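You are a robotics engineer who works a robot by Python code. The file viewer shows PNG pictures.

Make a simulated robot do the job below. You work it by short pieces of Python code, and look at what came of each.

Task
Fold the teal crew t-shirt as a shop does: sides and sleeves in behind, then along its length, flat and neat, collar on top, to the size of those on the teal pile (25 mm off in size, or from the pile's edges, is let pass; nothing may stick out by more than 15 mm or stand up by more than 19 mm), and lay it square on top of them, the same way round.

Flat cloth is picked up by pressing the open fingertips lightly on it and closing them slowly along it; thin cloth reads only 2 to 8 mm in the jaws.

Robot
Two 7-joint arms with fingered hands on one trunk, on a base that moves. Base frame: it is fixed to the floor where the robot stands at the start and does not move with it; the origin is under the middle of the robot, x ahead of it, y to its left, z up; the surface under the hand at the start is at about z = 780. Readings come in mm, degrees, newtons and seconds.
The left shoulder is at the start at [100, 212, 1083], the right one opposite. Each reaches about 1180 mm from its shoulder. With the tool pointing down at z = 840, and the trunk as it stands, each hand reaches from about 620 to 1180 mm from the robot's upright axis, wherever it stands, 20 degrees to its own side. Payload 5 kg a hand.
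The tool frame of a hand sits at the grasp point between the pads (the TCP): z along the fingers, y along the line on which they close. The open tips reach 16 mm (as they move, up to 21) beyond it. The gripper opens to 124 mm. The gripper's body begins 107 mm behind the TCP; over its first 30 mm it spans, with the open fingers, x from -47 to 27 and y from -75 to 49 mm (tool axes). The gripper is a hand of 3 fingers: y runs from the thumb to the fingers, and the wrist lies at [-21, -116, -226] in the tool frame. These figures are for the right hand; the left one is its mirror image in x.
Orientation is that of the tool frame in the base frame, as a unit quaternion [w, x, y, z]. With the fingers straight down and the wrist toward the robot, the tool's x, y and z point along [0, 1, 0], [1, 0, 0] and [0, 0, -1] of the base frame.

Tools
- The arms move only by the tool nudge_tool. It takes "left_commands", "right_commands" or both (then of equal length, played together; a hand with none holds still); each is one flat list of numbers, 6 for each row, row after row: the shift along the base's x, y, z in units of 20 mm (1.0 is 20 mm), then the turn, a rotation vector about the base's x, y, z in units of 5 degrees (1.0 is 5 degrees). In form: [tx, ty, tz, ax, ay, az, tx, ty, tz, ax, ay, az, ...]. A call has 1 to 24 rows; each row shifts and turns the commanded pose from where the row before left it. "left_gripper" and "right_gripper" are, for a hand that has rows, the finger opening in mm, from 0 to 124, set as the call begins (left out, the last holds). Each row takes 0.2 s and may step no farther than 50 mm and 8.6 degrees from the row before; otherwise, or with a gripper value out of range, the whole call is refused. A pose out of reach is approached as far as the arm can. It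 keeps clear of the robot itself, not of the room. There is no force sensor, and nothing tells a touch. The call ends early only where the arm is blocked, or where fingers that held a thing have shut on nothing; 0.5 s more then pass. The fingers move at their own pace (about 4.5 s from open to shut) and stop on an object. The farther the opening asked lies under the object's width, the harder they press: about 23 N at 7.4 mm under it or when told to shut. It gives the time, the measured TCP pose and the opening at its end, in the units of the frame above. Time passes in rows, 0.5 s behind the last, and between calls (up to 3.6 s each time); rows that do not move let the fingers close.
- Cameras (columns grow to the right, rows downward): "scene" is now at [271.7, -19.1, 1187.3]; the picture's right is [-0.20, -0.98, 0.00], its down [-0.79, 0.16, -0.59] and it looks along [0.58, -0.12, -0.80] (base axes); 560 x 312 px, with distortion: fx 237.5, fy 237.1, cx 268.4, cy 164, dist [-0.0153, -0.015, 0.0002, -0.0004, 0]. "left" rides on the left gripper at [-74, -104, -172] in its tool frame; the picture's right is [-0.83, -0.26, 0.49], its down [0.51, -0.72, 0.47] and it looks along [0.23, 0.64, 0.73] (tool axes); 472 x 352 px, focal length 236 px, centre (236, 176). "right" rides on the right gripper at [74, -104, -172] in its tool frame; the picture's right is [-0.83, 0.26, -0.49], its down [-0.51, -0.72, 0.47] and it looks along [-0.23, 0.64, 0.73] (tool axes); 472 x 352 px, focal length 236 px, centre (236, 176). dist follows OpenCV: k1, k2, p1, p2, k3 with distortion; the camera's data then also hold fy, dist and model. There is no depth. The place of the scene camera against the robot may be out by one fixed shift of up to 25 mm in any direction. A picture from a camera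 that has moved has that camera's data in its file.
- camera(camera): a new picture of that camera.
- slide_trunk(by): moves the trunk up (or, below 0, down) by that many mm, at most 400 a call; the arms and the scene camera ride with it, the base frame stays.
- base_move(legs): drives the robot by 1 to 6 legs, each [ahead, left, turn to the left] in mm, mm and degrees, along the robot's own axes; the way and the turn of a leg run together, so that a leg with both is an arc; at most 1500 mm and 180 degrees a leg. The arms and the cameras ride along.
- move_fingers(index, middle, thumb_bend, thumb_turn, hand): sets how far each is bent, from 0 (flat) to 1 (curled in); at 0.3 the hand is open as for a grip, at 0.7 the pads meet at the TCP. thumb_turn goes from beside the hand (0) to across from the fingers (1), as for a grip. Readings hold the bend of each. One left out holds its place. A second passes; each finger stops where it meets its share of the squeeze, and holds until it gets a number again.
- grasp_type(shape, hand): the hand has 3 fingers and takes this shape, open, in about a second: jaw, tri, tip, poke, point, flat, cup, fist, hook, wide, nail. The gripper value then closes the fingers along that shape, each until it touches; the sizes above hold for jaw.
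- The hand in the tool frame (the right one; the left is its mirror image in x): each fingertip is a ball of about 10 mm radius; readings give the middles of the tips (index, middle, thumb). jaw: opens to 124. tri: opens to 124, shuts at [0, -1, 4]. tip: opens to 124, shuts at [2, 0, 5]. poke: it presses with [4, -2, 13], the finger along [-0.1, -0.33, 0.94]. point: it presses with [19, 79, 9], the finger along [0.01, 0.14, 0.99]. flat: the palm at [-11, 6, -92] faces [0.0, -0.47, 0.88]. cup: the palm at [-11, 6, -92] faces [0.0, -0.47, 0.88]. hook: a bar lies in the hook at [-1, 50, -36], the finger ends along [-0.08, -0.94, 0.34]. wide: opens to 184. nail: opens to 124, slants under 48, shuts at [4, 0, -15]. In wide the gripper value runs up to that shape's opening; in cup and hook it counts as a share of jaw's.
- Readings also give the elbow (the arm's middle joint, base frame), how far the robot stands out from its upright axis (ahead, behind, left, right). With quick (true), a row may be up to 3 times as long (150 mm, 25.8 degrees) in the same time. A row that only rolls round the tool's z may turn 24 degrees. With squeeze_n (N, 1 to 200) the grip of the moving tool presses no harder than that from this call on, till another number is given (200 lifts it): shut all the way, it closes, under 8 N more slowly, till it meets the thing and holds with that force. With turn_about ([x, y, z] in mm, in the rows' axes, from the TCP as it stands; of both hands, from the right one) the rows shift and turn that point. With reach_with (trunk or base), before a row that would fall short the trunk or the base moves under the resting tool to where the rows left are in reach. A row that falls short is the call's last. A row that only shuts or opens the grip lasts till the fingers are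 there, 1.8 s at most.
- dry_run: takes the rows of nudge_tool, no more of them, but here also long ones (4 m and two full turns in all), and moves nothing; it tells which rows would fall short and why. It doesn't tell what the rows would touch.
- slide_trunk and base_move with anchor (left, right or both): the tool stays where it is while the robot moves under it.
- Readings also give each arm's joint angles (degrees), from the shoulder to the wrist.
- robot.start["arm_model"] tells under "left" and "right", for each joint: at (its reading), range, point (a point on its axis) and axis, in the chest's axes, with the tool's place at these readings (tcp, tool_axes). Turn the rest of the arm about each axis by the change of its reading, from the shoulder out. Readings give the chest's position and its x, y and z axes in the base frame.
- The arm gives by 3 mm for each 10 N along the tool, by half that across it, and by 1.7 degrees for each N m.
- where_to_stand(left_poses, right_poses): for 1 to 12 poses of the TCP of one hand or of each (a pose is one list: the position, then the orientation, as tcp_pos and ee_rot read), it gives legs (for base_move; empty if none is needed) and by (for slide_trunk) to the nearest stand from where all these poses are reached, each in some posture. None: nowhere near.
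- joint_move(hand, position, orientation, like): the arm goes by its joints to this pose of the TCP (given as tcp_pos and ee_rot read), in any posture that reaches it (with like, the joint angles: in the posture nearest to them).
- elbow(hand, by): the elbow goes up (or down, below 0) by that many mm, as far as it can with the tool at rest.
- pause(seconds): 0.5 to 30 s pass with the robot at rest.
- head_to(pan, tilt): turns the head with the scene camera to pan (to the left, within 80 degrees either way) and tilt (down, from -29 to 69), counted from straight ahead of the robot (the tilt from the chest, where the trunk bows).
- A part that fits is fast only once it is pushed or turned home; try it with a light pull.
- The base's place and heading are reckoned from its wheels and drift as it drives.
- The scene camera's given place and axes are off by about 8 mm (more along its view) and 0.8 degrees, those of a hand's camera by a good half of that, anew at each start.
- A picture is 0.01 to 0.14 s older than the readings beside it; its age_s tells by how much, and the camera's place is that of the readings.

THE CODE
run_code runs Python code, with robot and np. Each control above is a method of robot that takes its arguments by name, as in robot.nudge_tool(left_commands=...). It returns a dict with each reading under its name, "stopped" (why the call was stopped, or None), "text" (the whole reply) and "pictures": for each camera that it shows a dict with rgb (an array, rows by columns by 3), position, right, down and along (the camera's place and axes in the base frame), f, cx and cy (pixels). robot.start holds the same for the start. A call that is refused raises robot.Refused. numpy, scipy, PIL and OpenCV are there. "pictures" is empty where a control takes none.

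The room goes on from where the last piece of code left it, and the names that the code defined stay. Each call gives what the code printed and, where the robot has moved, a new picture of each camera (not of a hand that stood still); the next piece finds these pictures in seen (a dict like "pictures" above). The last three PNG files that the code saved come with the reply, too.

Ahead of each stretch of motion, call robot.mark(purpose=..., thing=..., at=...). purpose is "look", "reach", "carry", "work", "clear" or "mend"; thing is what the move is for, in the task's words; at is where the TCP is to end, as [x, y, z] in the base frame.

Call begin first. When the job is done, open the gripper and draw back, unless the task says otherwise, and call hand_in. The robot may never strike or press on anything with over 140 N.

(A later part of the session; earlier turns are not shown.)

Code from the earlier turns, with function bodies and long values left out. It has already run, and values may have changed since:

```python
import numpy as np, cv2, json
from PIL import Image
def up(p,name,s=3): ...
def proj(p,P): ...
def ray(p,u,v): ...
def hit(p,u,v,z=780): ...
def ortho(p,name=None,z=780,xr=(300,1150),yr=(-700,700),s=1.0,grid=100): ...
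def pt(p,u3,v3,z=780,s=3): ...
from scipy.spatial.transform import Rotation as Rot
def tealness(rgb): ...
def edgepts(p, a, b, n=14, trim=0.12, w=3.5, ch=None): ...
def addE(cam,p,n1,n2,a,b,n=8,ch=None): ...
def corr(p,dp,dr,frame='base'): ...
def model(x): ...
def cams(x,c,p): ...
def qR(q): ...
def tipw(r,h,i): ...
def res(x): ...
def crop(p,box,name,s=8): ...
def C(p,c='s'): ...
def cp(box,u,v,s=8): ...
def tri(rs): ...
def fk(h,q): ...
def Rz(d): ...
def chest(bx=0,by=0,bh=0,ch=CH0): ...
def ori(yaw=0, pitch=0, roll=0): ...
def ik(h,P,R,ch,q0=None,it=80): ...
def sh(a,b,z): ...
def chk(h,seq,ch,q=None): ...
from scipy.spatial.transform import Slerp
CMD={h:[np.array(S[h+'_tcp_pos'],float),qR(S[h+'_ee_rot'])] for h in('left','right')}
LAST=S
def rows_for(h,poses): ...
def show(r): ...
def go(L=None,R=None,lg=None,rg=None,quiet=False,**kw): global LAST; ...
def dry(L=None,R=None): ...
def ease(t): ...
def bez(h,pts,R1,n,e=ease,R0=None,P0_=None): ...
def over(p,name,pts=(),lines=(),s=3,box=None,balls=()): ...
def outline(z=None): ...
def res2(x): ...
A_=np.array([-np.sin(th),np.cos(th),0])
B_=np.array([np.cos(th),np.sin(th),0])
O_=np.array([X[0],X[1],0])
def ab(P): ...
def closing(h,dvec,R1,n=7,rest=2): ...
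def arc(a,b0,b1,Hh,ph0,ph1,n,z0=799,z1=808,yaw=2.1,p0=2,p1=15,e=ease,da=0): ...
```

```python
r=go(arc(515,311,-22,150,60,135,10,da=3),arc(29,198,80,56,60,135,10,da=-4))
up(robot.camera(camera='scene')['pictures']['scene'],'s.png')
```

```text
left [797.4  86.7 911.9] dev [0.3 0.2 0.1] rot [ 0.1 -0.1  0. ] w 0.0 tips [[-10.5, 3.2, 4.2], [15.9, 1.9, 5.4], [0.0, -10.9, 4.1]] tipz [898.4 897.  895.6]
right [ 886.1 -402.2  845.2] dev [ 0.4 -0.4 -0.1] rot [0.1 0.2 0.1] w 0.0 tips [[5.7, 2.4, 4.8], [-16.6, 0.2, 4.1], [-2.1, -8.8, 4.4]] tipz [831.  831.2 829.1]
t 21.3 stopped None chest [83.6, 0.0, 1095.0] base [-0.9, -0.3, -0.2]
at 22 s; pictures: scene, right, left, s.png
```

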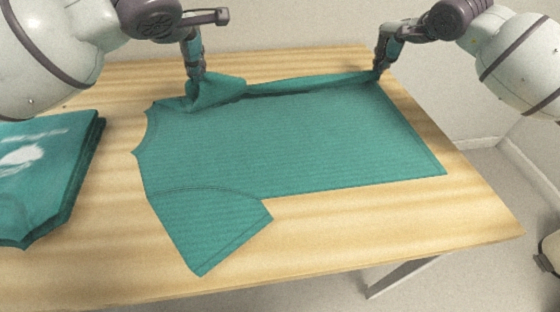

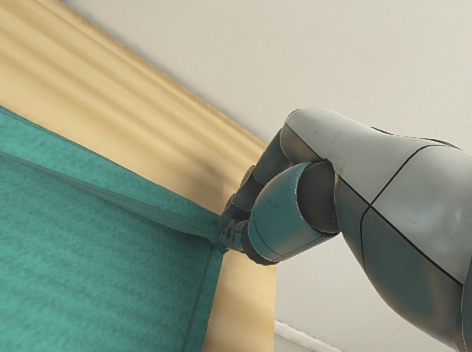

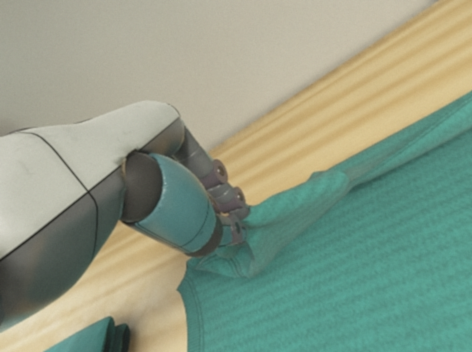

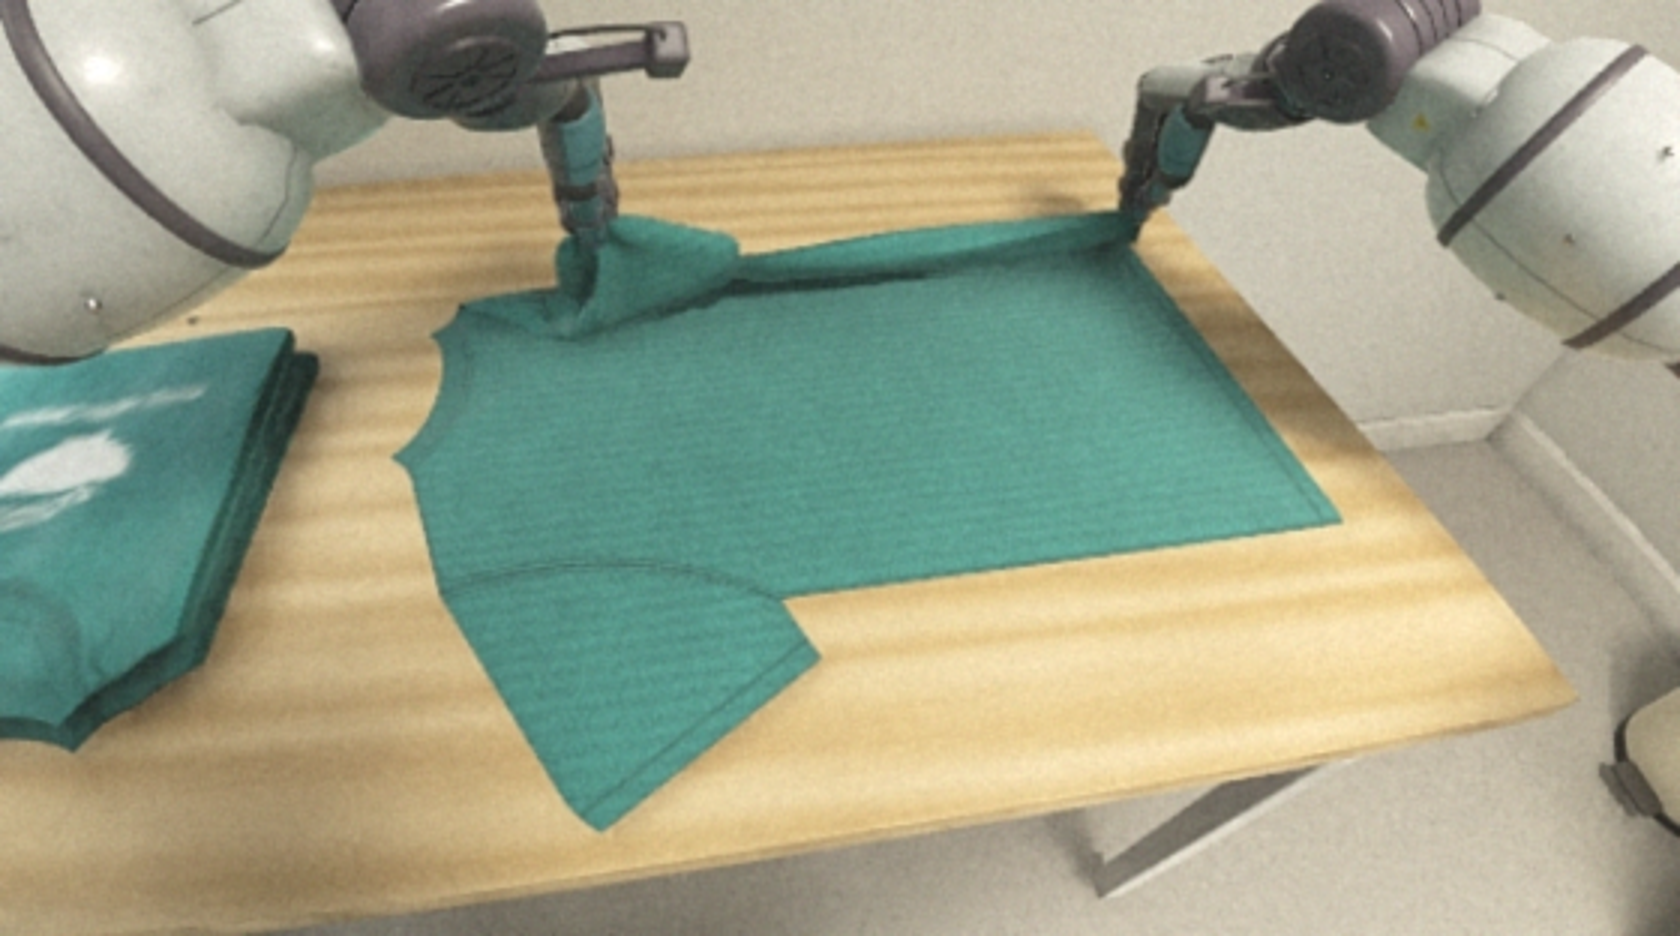

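```python
def orthoS(p,name=None,z=786,ar=(-60,760),br=(-420,420),s=1.5,grid=50,marks=()):
    # top view in shirt coordinates: up=+b, left=+a
    bs=np.arange(br[1],br[0],-1/s); as_=np.arange(ar[1],ar[0],-1/s)
    Bb,Aa=np.meshgrid(bs,as_,indexing='ij')
    W=O_+Aa.reshape(-1,1)*A_+Bb.reshape(-1,1)*B_+[0,0,z]
    uv=proj(p,W).astype(np.float32)
    im=cv2.remap(np.ascontiguousarray(p['rgb']),uv[:,0].reshape(Aa.shape),uv[:,1].reshape(Aa.shape),cv2.INTER_CUBIC)
    o=im.copy()
    for b in range(int(np.ceil(br[0]/grid))*grid,br[1],grid):
        r=int(round((br[1]-b)*s)); cv2.line(o,(0,r),(o.shape[1],r),(255,0,0),1)
    for a in range(int(np.ceil(ar[0]/grid))*grid,ar[1],grid):
        c=int(round((ar[1]-a)*s)); cv2.line(o,(c,0),(c,o.shape[0]),(255,0,0),1)
    im=cv2.addWeighted(im,0.8,o,0.2,0)
    for b in (-140,140):
        r=int(round((br[1]-b)*s))
        for c in range(0,im.shape[1],16): cv2.line(im,(c,r),(c+4,r),(0,0,255),1)
    for b in range(int(np.ceil(br[0]/grid))*grid,br[1],grid): cv2.putText(im,str(b),(2,int((br[1]-b)*s)-2),0,0.45,(255,0,255),1)
    for a in range(int(np.ceil(ar[0]/grid))*grid,ar[1],grid): cv2.putText(im,str(a),(int((ar[1]-a)*s)+2,12),0,0.45,(255,0,255),1)
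    for a,b in marks: cv2.drawMarker(im,(int((ar[1]-a)*s),int((br[1]-b)*s)),(255,255,0),0,12,1)
    if name: Image.fromarray(im).save(name)
    return im
orthoS(C(seen['left'],'L'),'a.png',br=(-150,350)); orthoS(C(seen['right'],'R'),'b.png',br=(-150,350)); up(seen['left'],'c.png')
```

```text
at 22 s; pictures: a.png, b.png, c.png
```

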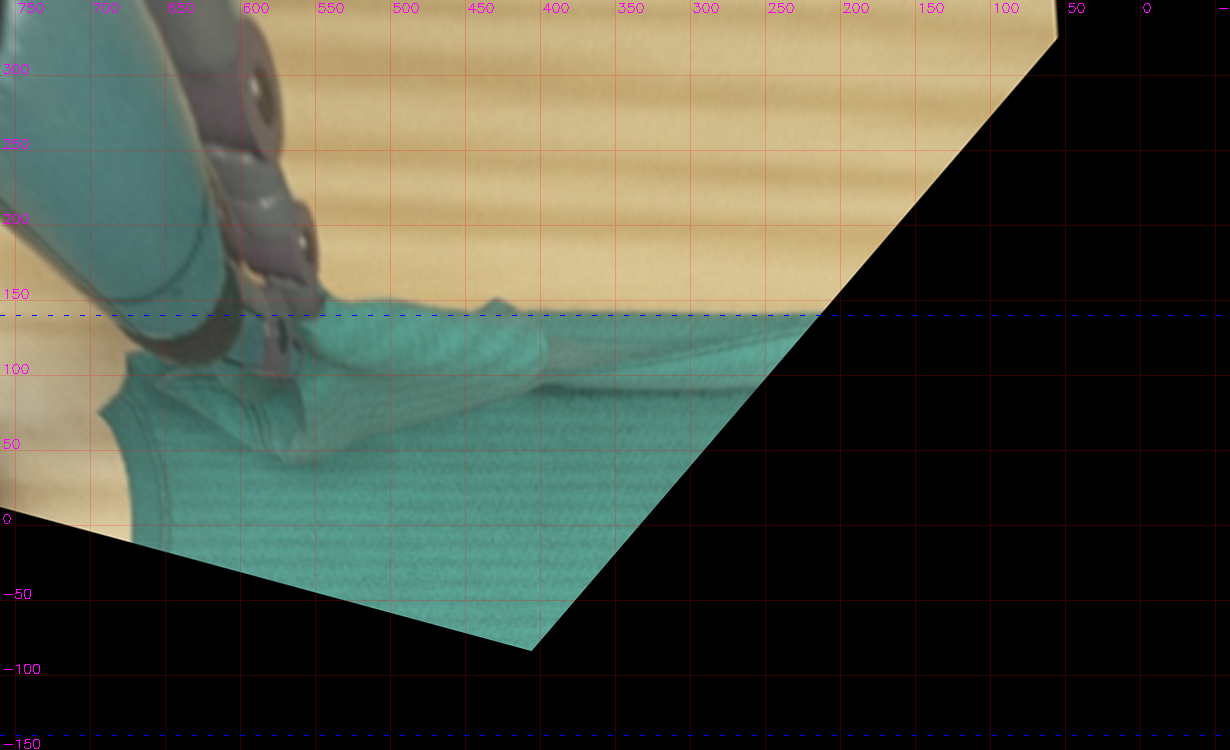

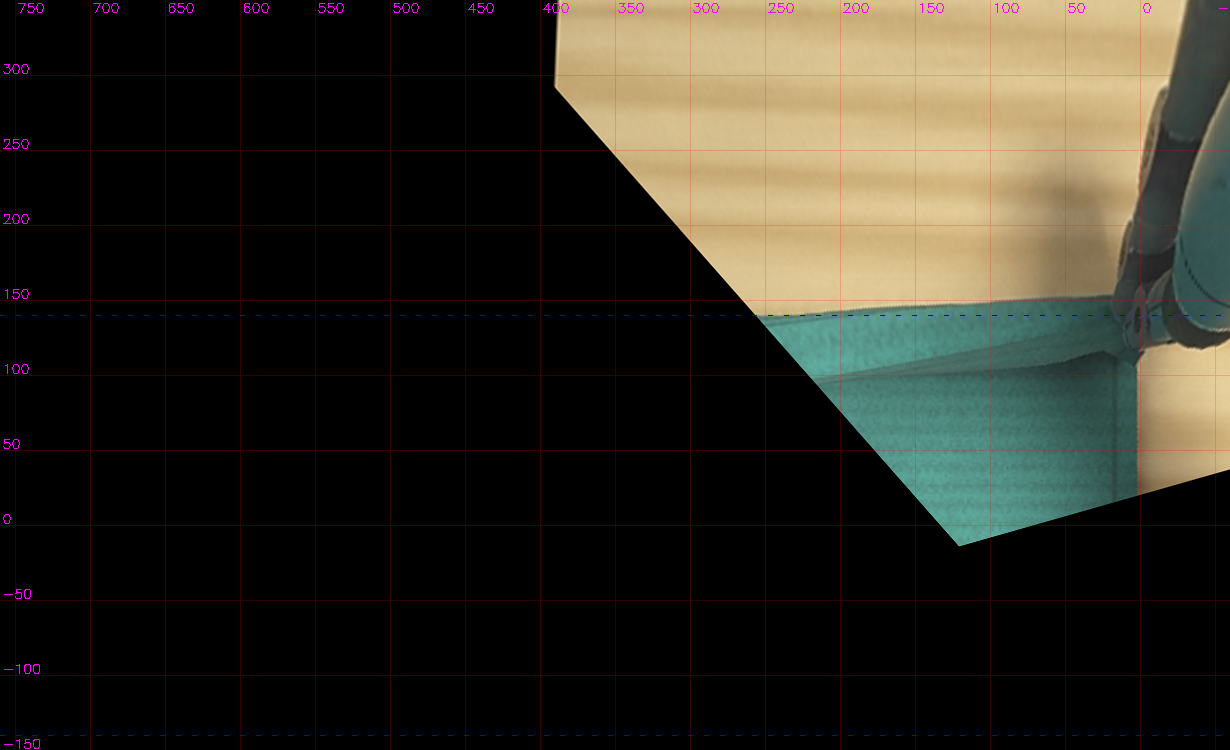

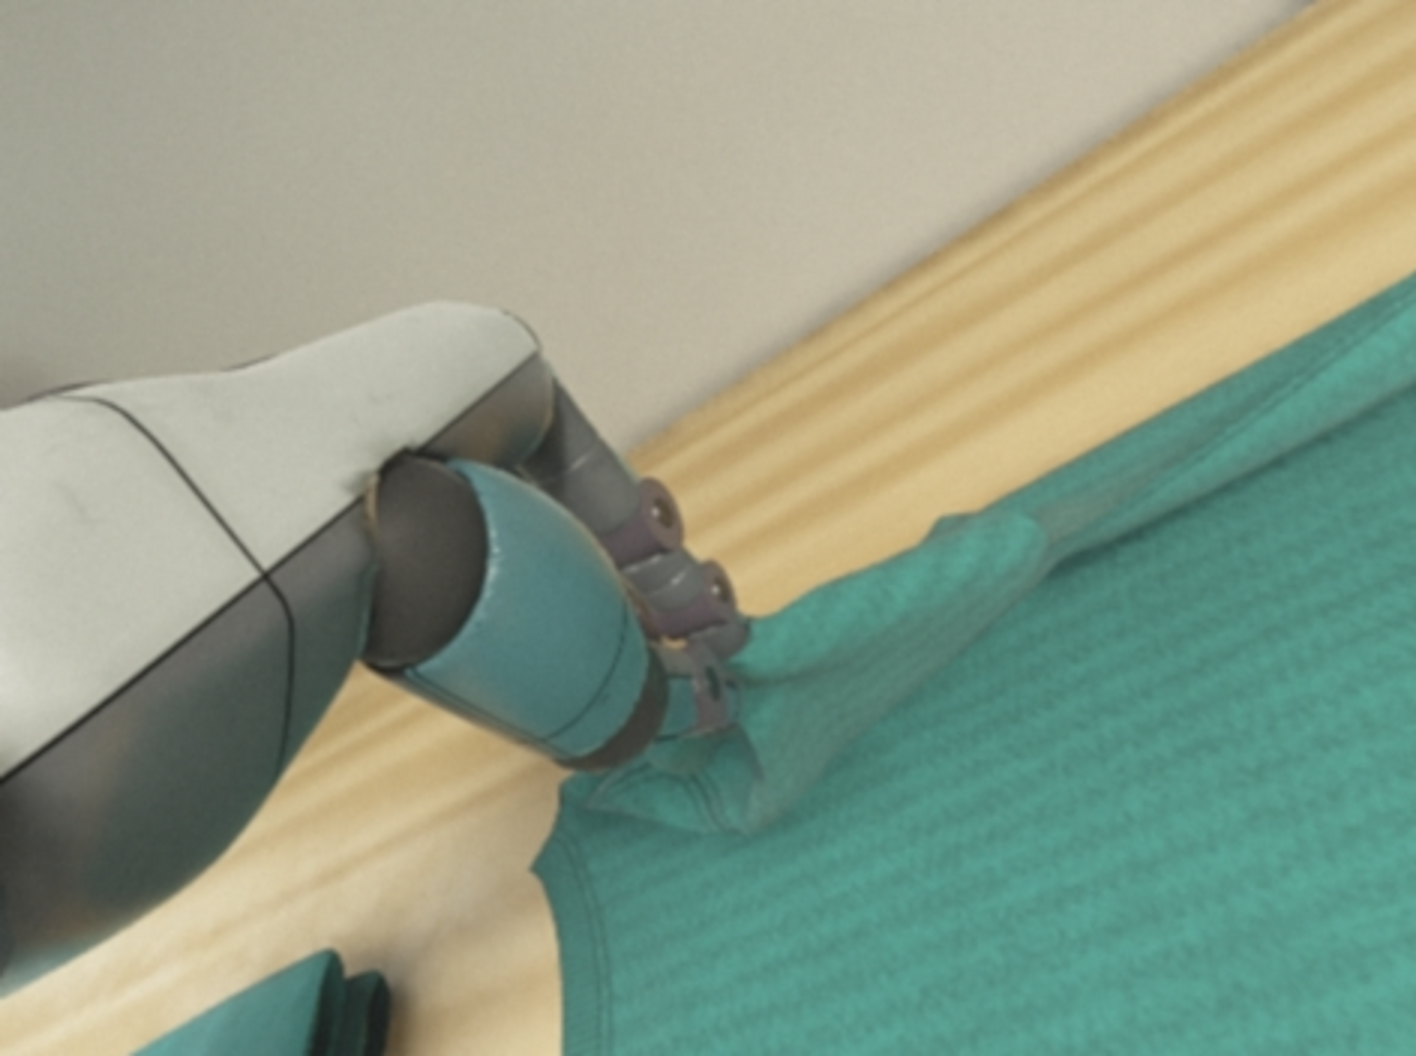

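```python
r=go(bez('left',[sh(521,-10,870),sh(523,-22,815)],ori(2.1,18),8),bez('right',[sh(23,84,832),sh(21,78,812)],ori(2.1,18),8))
def views(br=(-420,420),z=788,names=('a.png','b.png','c.png'),cs=('scene','left','right'),ar=(-60,760)):
    out={}
    for n,c in zip(names,cs):
        p=robot.camera(camera=c)['pictures'][c]; out[c]=C(p,{'scene':'s','left':'L','right':'R'}[c]); orthoS(out[c],n,z=z,br=br,ar=ar)
    return out
V=views(br=(-200,250))
```

```text
left [748.2  90.2 814.9] dev [ 0.1 -0.2 -0.1] rot [-0.1  0.2 -0.1] w 0.0 tips [[-10.5, 3.2, 4.2], [15.9, 1.9, 5.4], [0.0, -10.9, 4.1]] tipz [801.9 800.3 797.7]
right [ 867.1 -407.6  812.1] dev [ 0.5 -0.   0.1] rot [-0.1  0.   0.1] w 0.0 tips [[5.7, 2.4, 4.8], [-16.6, 0.2, 4.1], [-2.1, -8.8, 4.4]] tipz [798.3 798.3 795.2]
t 27.8 stopped None chest [83.8, 0.1, 1093.8] base [-0.9, -0.3, -0.2]
at 30 s; pictures: scene, right, left, a.png, b.png, c.png
```

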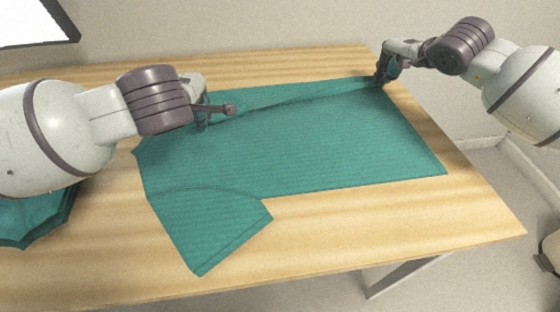

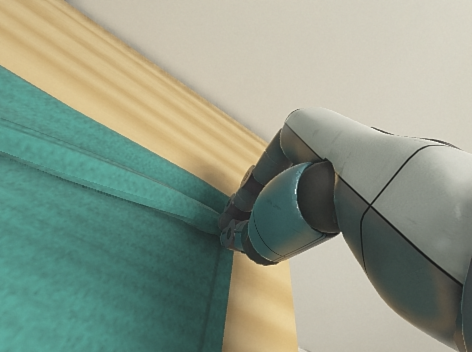

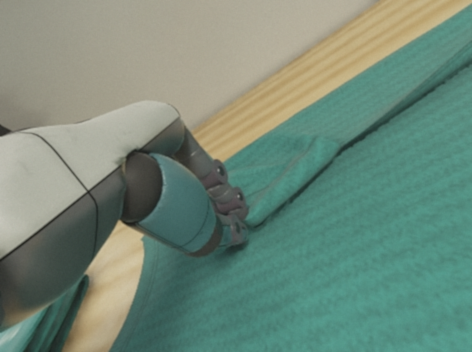

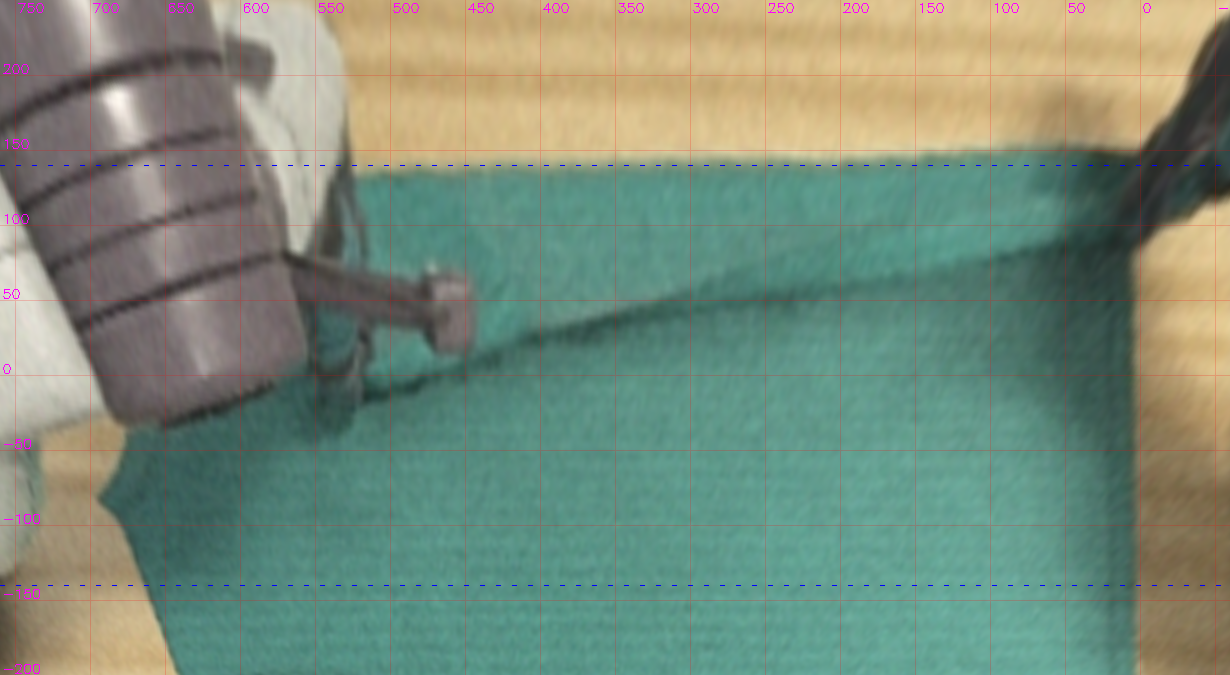

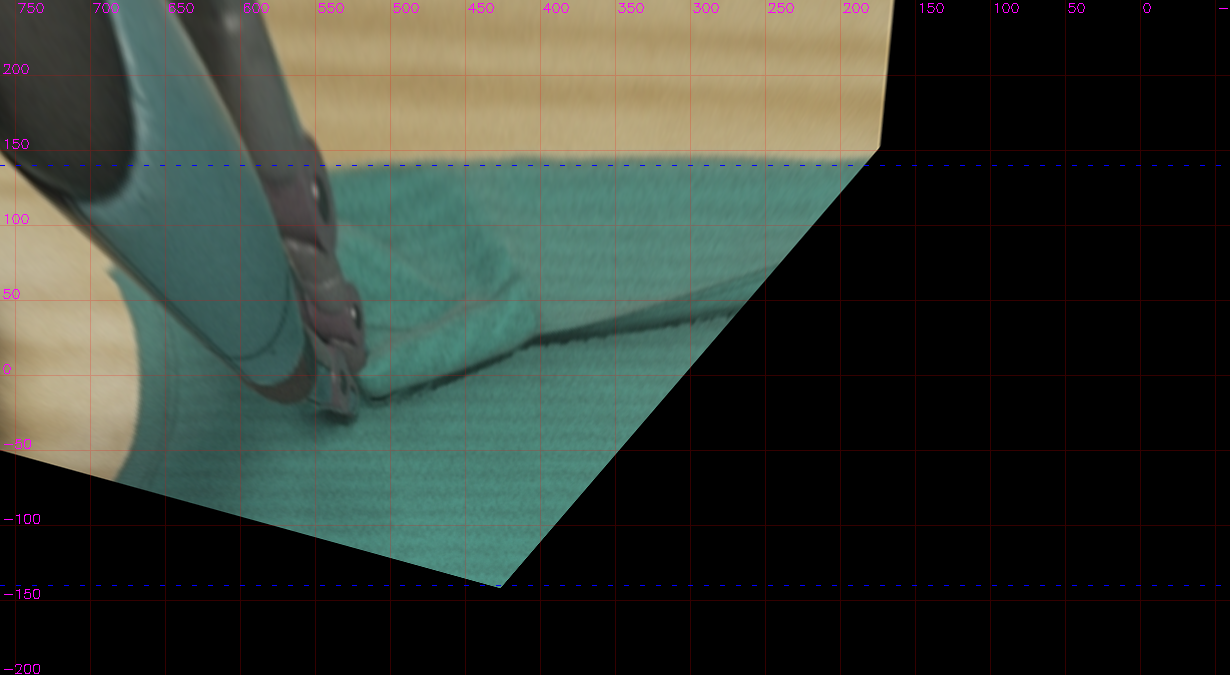

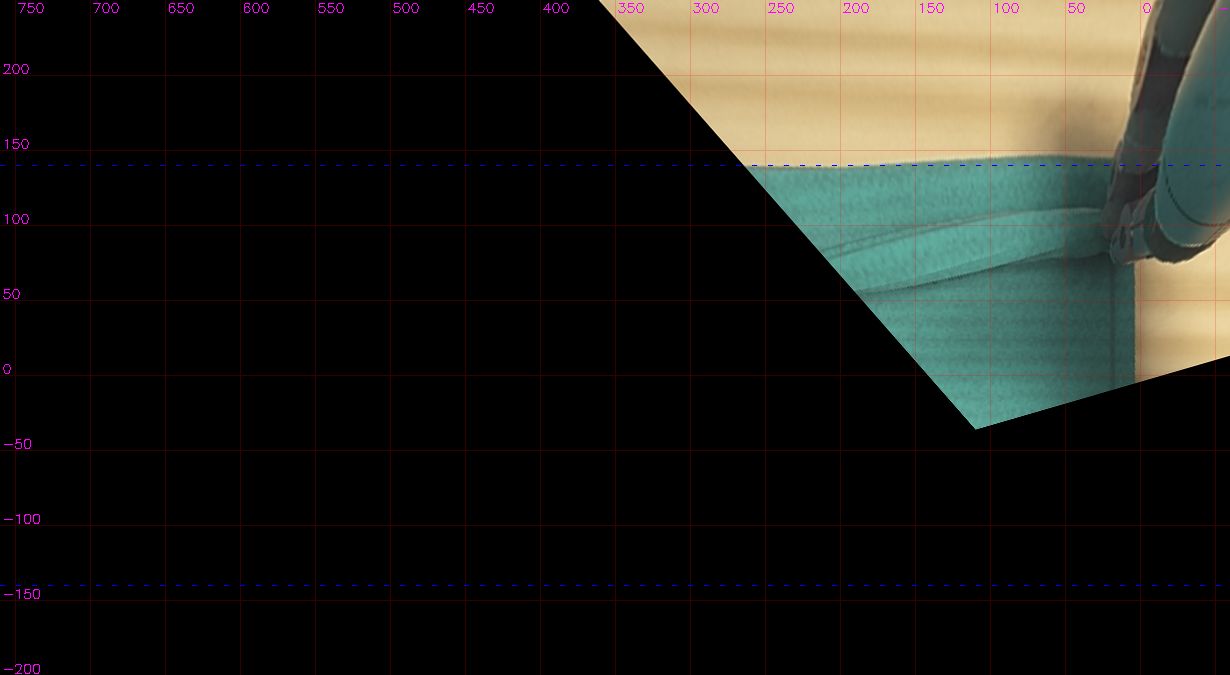

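```python
crop(V['right'],(0,60,300,352),'a.png',4); crop(V['left'],(130,60,430,352),'b.png',4)
```

```text
at 30 s; pictures: a.png, b.png
```

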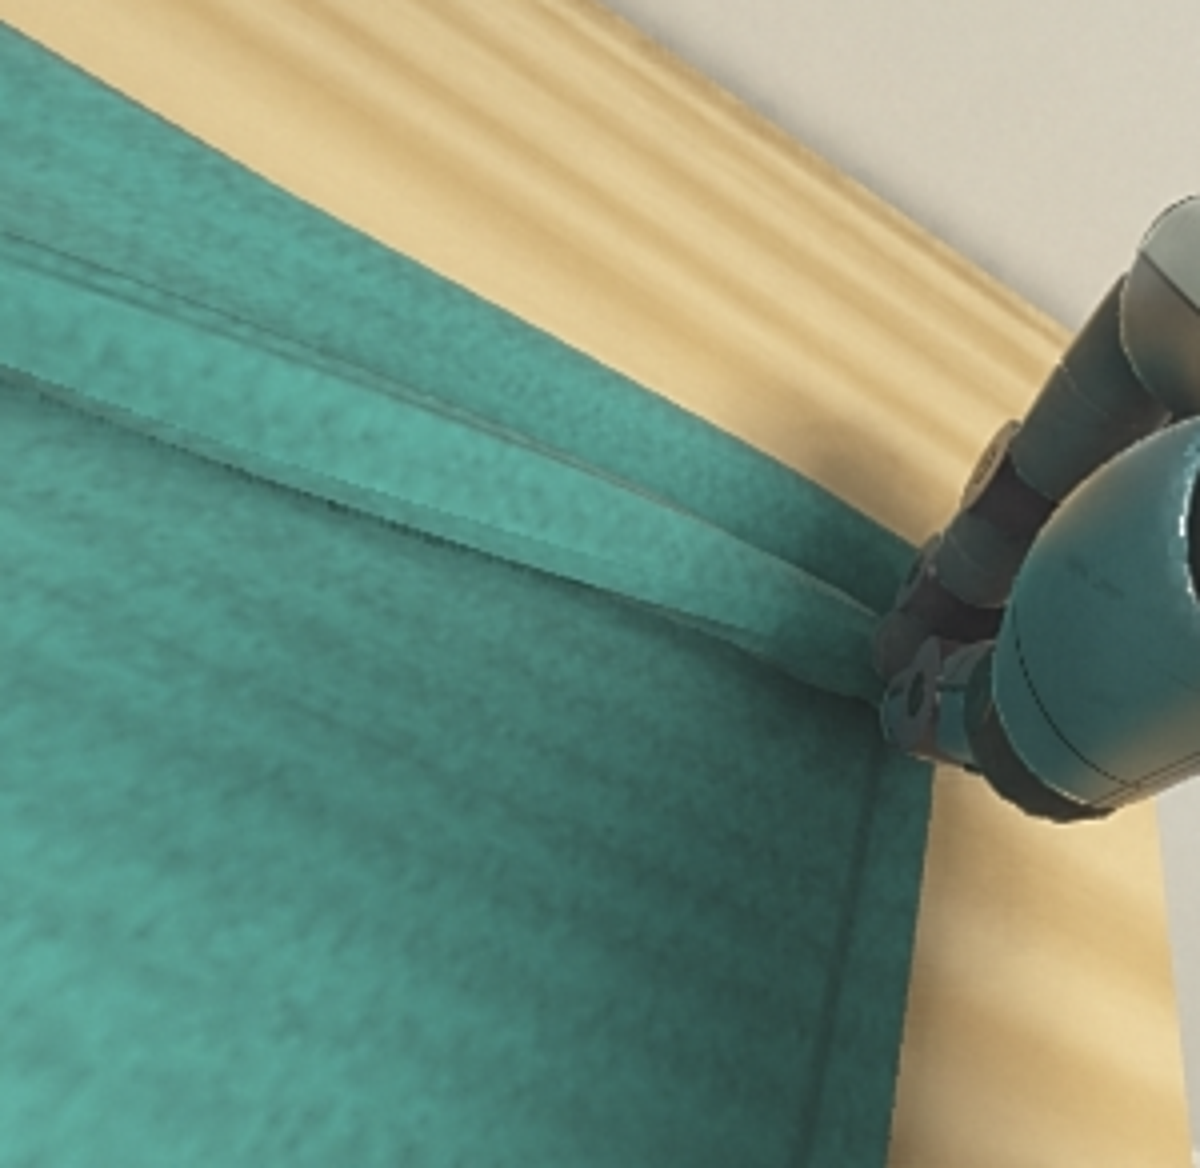

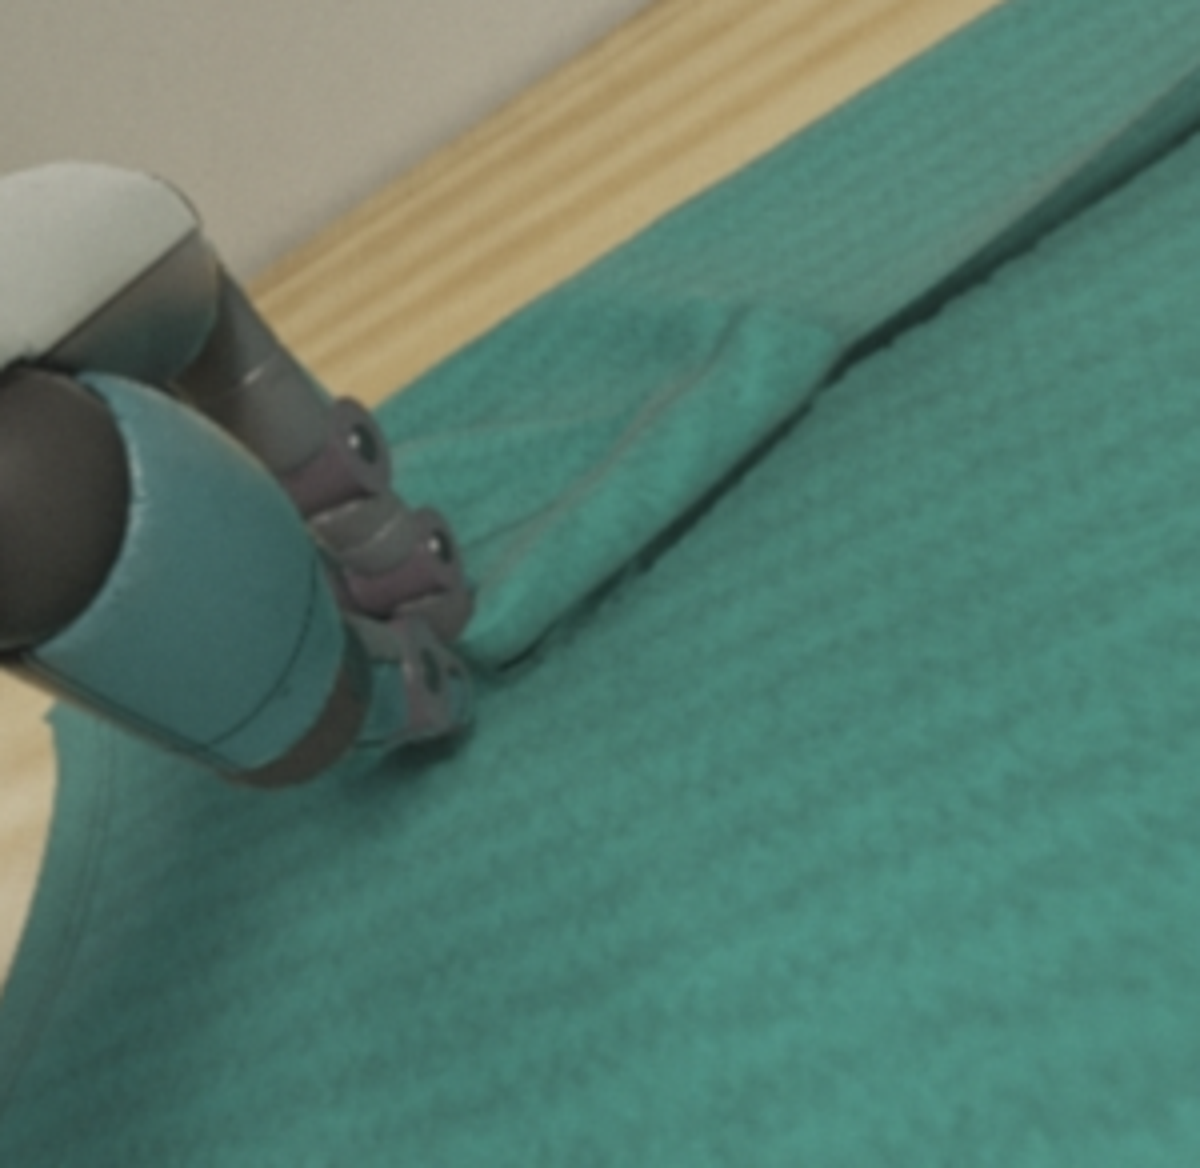

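```python
robot.mark(purpose='clear',thing='far side of the teal t-shirt',at=sh(523,-70,860).tolist())
def rel(h,offs,R1=None):
    P,R0=CMD[h]; sl=Slerp([0,1],Rot.from_matrix([R0,R0 if R1 is None else R1])); n=len(offs)
    return [(P+a*A_+b*B_+[0,0,z],sl((i+1)/n).as_matrix()) for i,(a,b,z) in enumerate(offs)]
offs=[(0,0,0),(0,-2,0),(0,-5,0),(0,-10,1),(0,-18,3),(0,-28,6),(0,-38,12),(0,-47,22),(0,-54,36),(0,-58,50)]
r=go(rel('left',offs,ori(2.1,8)),rel('right',offs,ori(2.1,8)),26,26)
V=views(br=(-200,250))
```

```text
left [690.1  88.2 865. ] dev [-0.1 -0.1  0. ] rot [0.2 0.1 0. ] w 27.6 tips [[-8.6, 23.1, 5.7], [16.4, 23.1, 5.6], [0.5, -23.8, 2.4]] tipz [852.5 852.7 849.3]
right [ 808.9 -410.3  861.8] dev [ 0.3 -0.6 -0.2] rot [-0.1  0.1 -0.1] w 25.5 tips [[7.8, 21.9, 4.7], [-16.2, 23.7, 5.7], [1.2, -23.0, 3.8]] tipz [850.1 849.4 844.9]
t 32.5 stopped None chest [83.6, 0.1, 1095.4] base [-0.9, -0.3, -0.2]
at 33 s; pictures: scene, right, left, a.png, b.png, c.png
```

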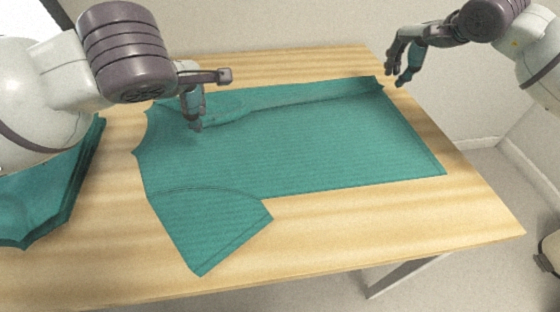

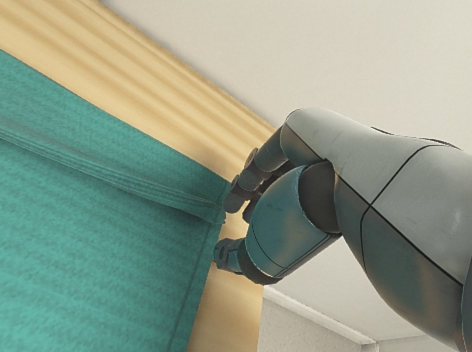

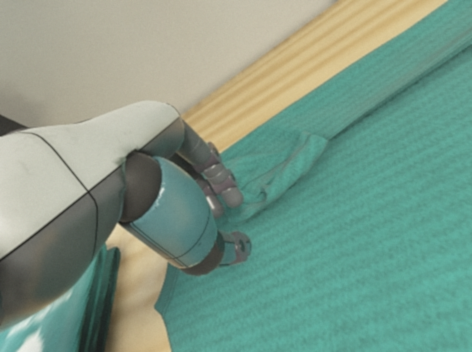

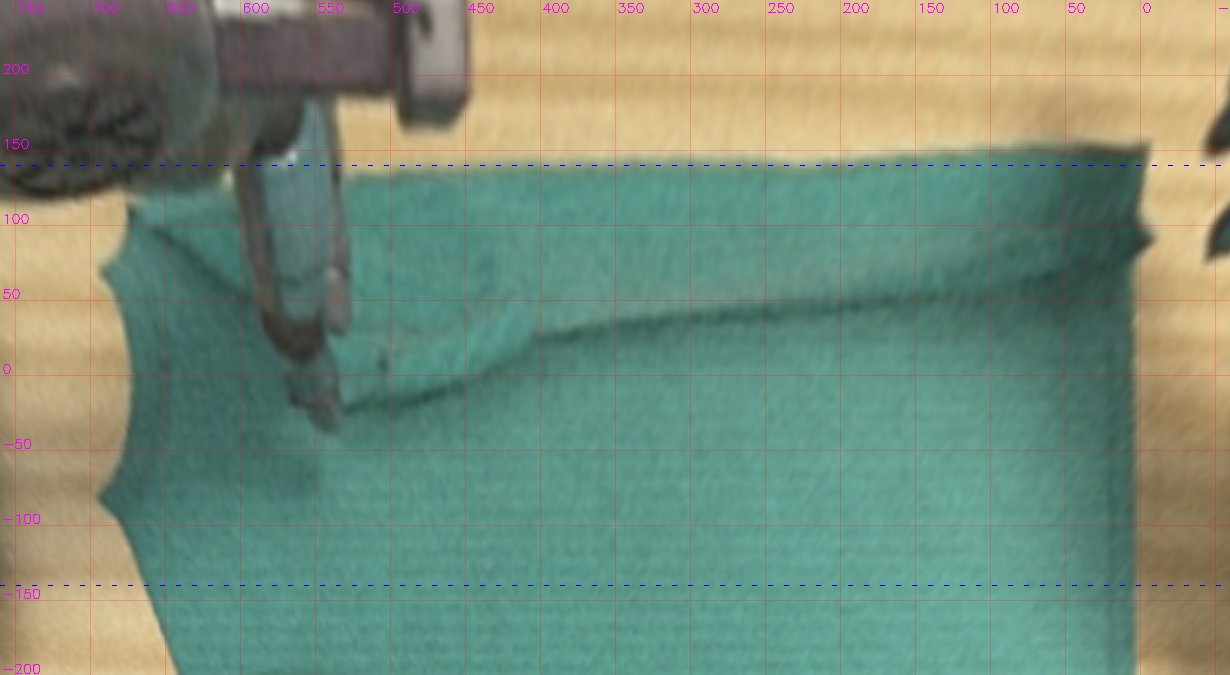

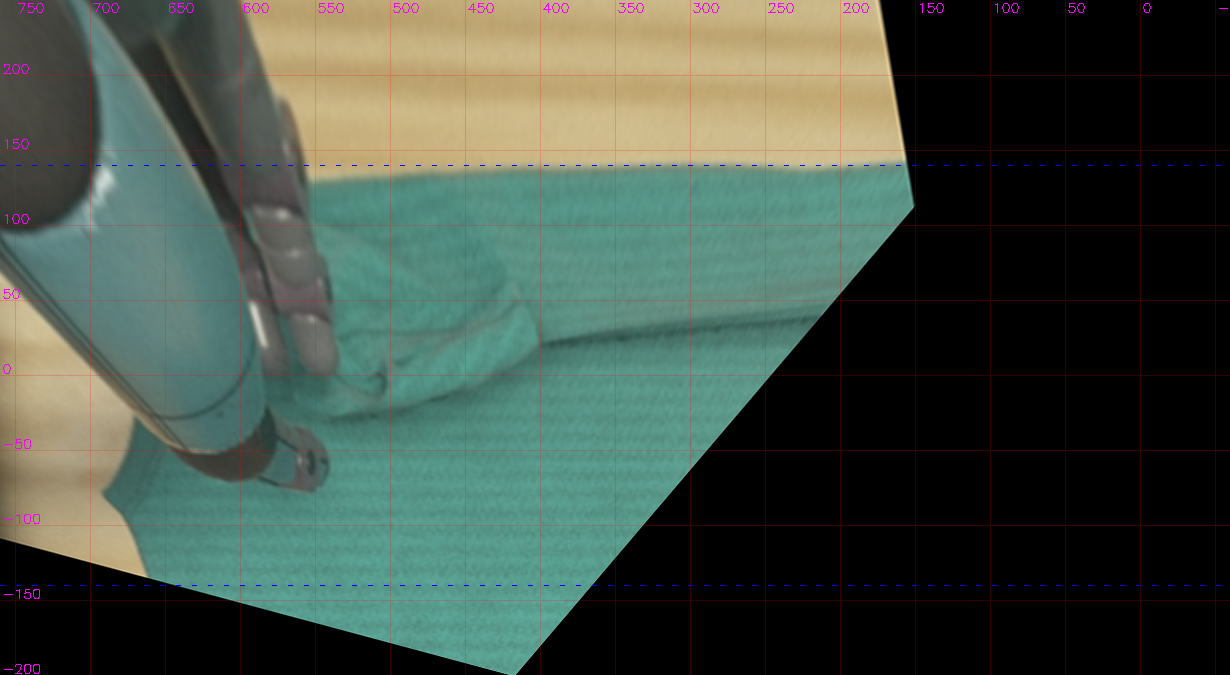

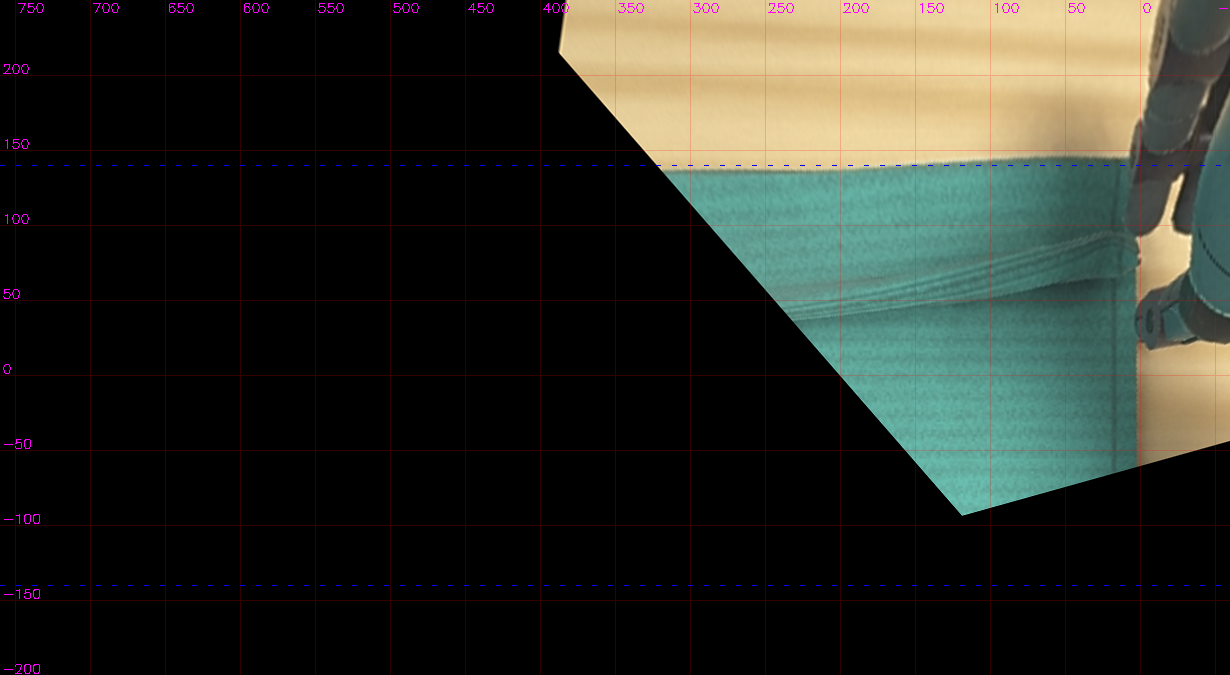

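```python
V={c:C(robot.camera(camera=c)['pictures'][c],k) for c,k in(('scene','s'),('left','L'),('right','R'))}
def enh(p,box,name,s=6,gain=2.0):
    im=Image.fromarray(p['rgb']).crop(box); im=np.array(im.resize((im.width*s,im.height*s),Image.BICUBIC)).astype(float)
    m=(im[...,1]-im[...,0])>30; mu=np.median(im[m],axis=0) if m.any() else 128
    Image.fromarray(np.clip((im-mu)*gain+mu+15,0,255).astype(np.uint8)).save(name)
enh(V['right'],(60,120,260,280),'a.png'); enh(V['left'],(180,100,380,260),'b.png'); enh(V['scene'],(130,60,400,160),'c.png',5)
```

```text
at 33 s; pictures: a.png, b.png, c.png
```

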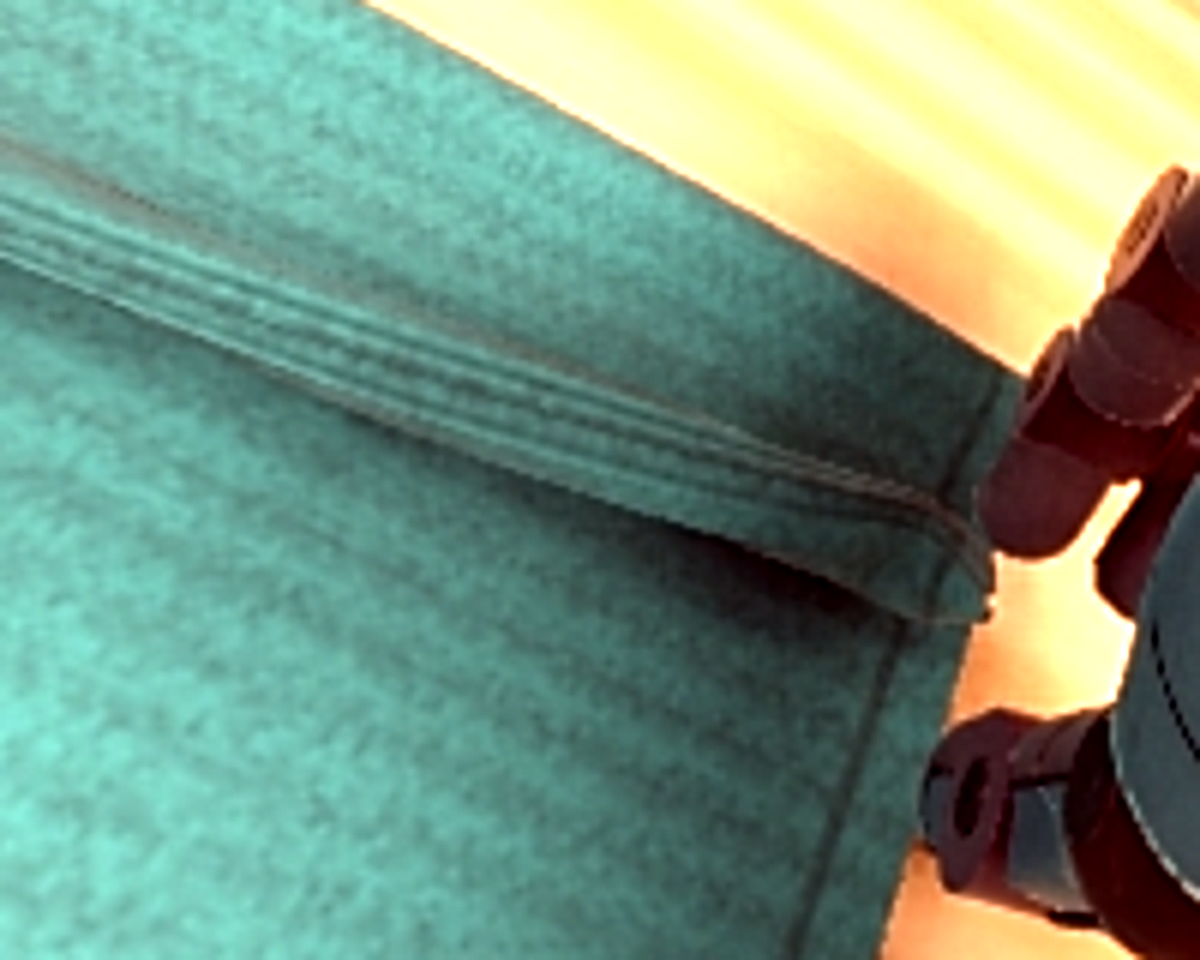

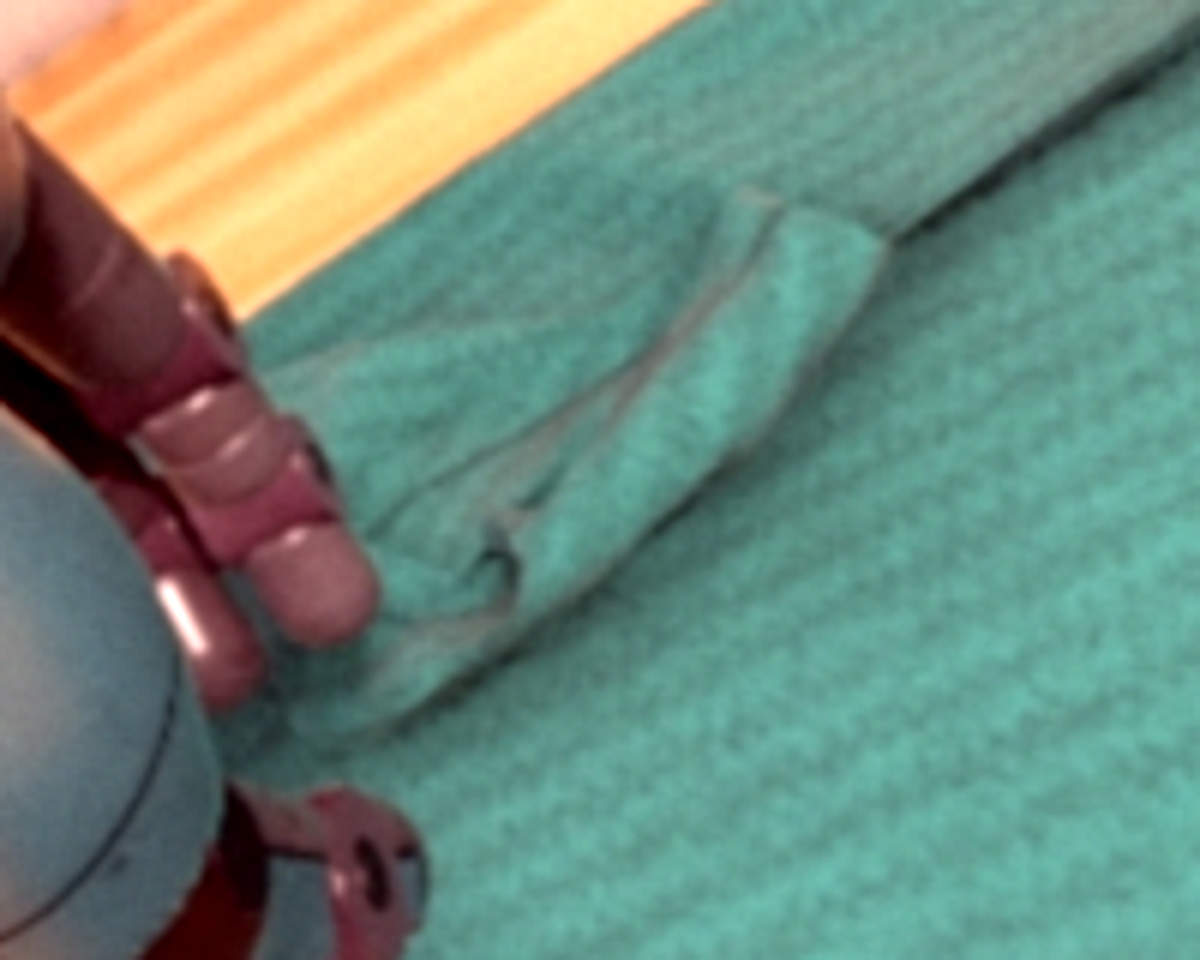

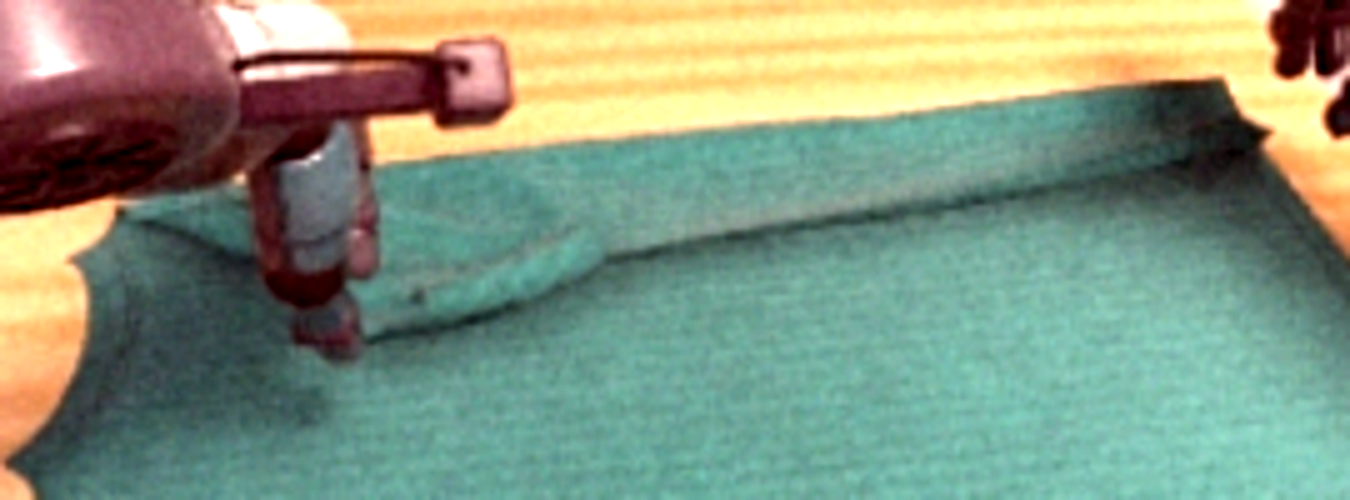

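```python
def T(*a):
    P,e=tri(list(a)); return np.r_[ab(P),P[2]],e
print('hem curl',T((V['right'],cp((60,120),992,605,6)),(V['scene'],cp((130,60),1272,130,5))))
print('dark spot',T((V['left'],cp((180,100),503,565,6)),(V['scene'],cp((130,60),417,297,5))))
print('pit',T((V['left'],cp((180,100),888,243,6)),(V['scene'],cp((130,60),607,256,5))))
for z in (788,795,802):
  print(z,[ab(hit(V['left'],*cp((180,100),*uv,6),z)) for uv in [(745,190),(888,243),(503,565),(380,550),(330,735),(640,380)]])
  print(z,[ab(hit(V['right'],*cp((60,120),*uv,6),z)) for uv in [(992,605),(940,500),(900,618),(700,535),(400,425),(0,255),(0,190)]])
```

```text
hem curl (array([  6.9,  66.7, 804. ]), [[-0.2, -0.8], [0.3, 0.2]])
dark spot (array([498.6, -31. , 818.6]), [[-0.7, 0.1], [0.3, 0.1]])
pit (array([404.5,   4.7, 805.2]), [[0.0, 0.0], [-0.0, 0.0]])
788 [array([417.7,  61.2]), array([400.9,  21.8]), array([505.4,  -4.3]), array([531.9,  18.6]), array([555.1, -22.6]), array([460.5,  23.8])]
788 [array([ 0.2, 78.7]), array([18.6, 96.8]), array([18.6, 64.5]), array([61.7, 59.2]), array([117.4,  49.6]), array([182.7,  42.6]), array([190.7,  53.5])]
795 [array([418.6,  53.1]), array([402.3,  14.8]), array([503.6, -10.5]), array([529.3,  11.7]), array([551.9, -28.2]), array([460.1,  16.8])]
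795 [array([ 3. , 73.1]), array([20.8, 90.7]), array([20.7, 59.3]), array([62.5, 54.2]), array([116.6,  44.9]), array([179.8,  38.1]), array([187.6,  48.7])]
802 [array([419.6,  44.9]), array([403.8,   7.9]), array([501.9, -16.7]), array([526.8,   4.8]), array([548.6, -33.8]), array([459.7,   9.8])]
802 [array([ 5.7, 67.5]), array([22.9, 84.6]), array([22.9, 54.2]), array([63.4, 49.2]), array([115.7,  40.2]), array([176.9,  33.6]), array([184.4,  43.8])]
at 33 s; pictures: none, as the robot has not moved
```

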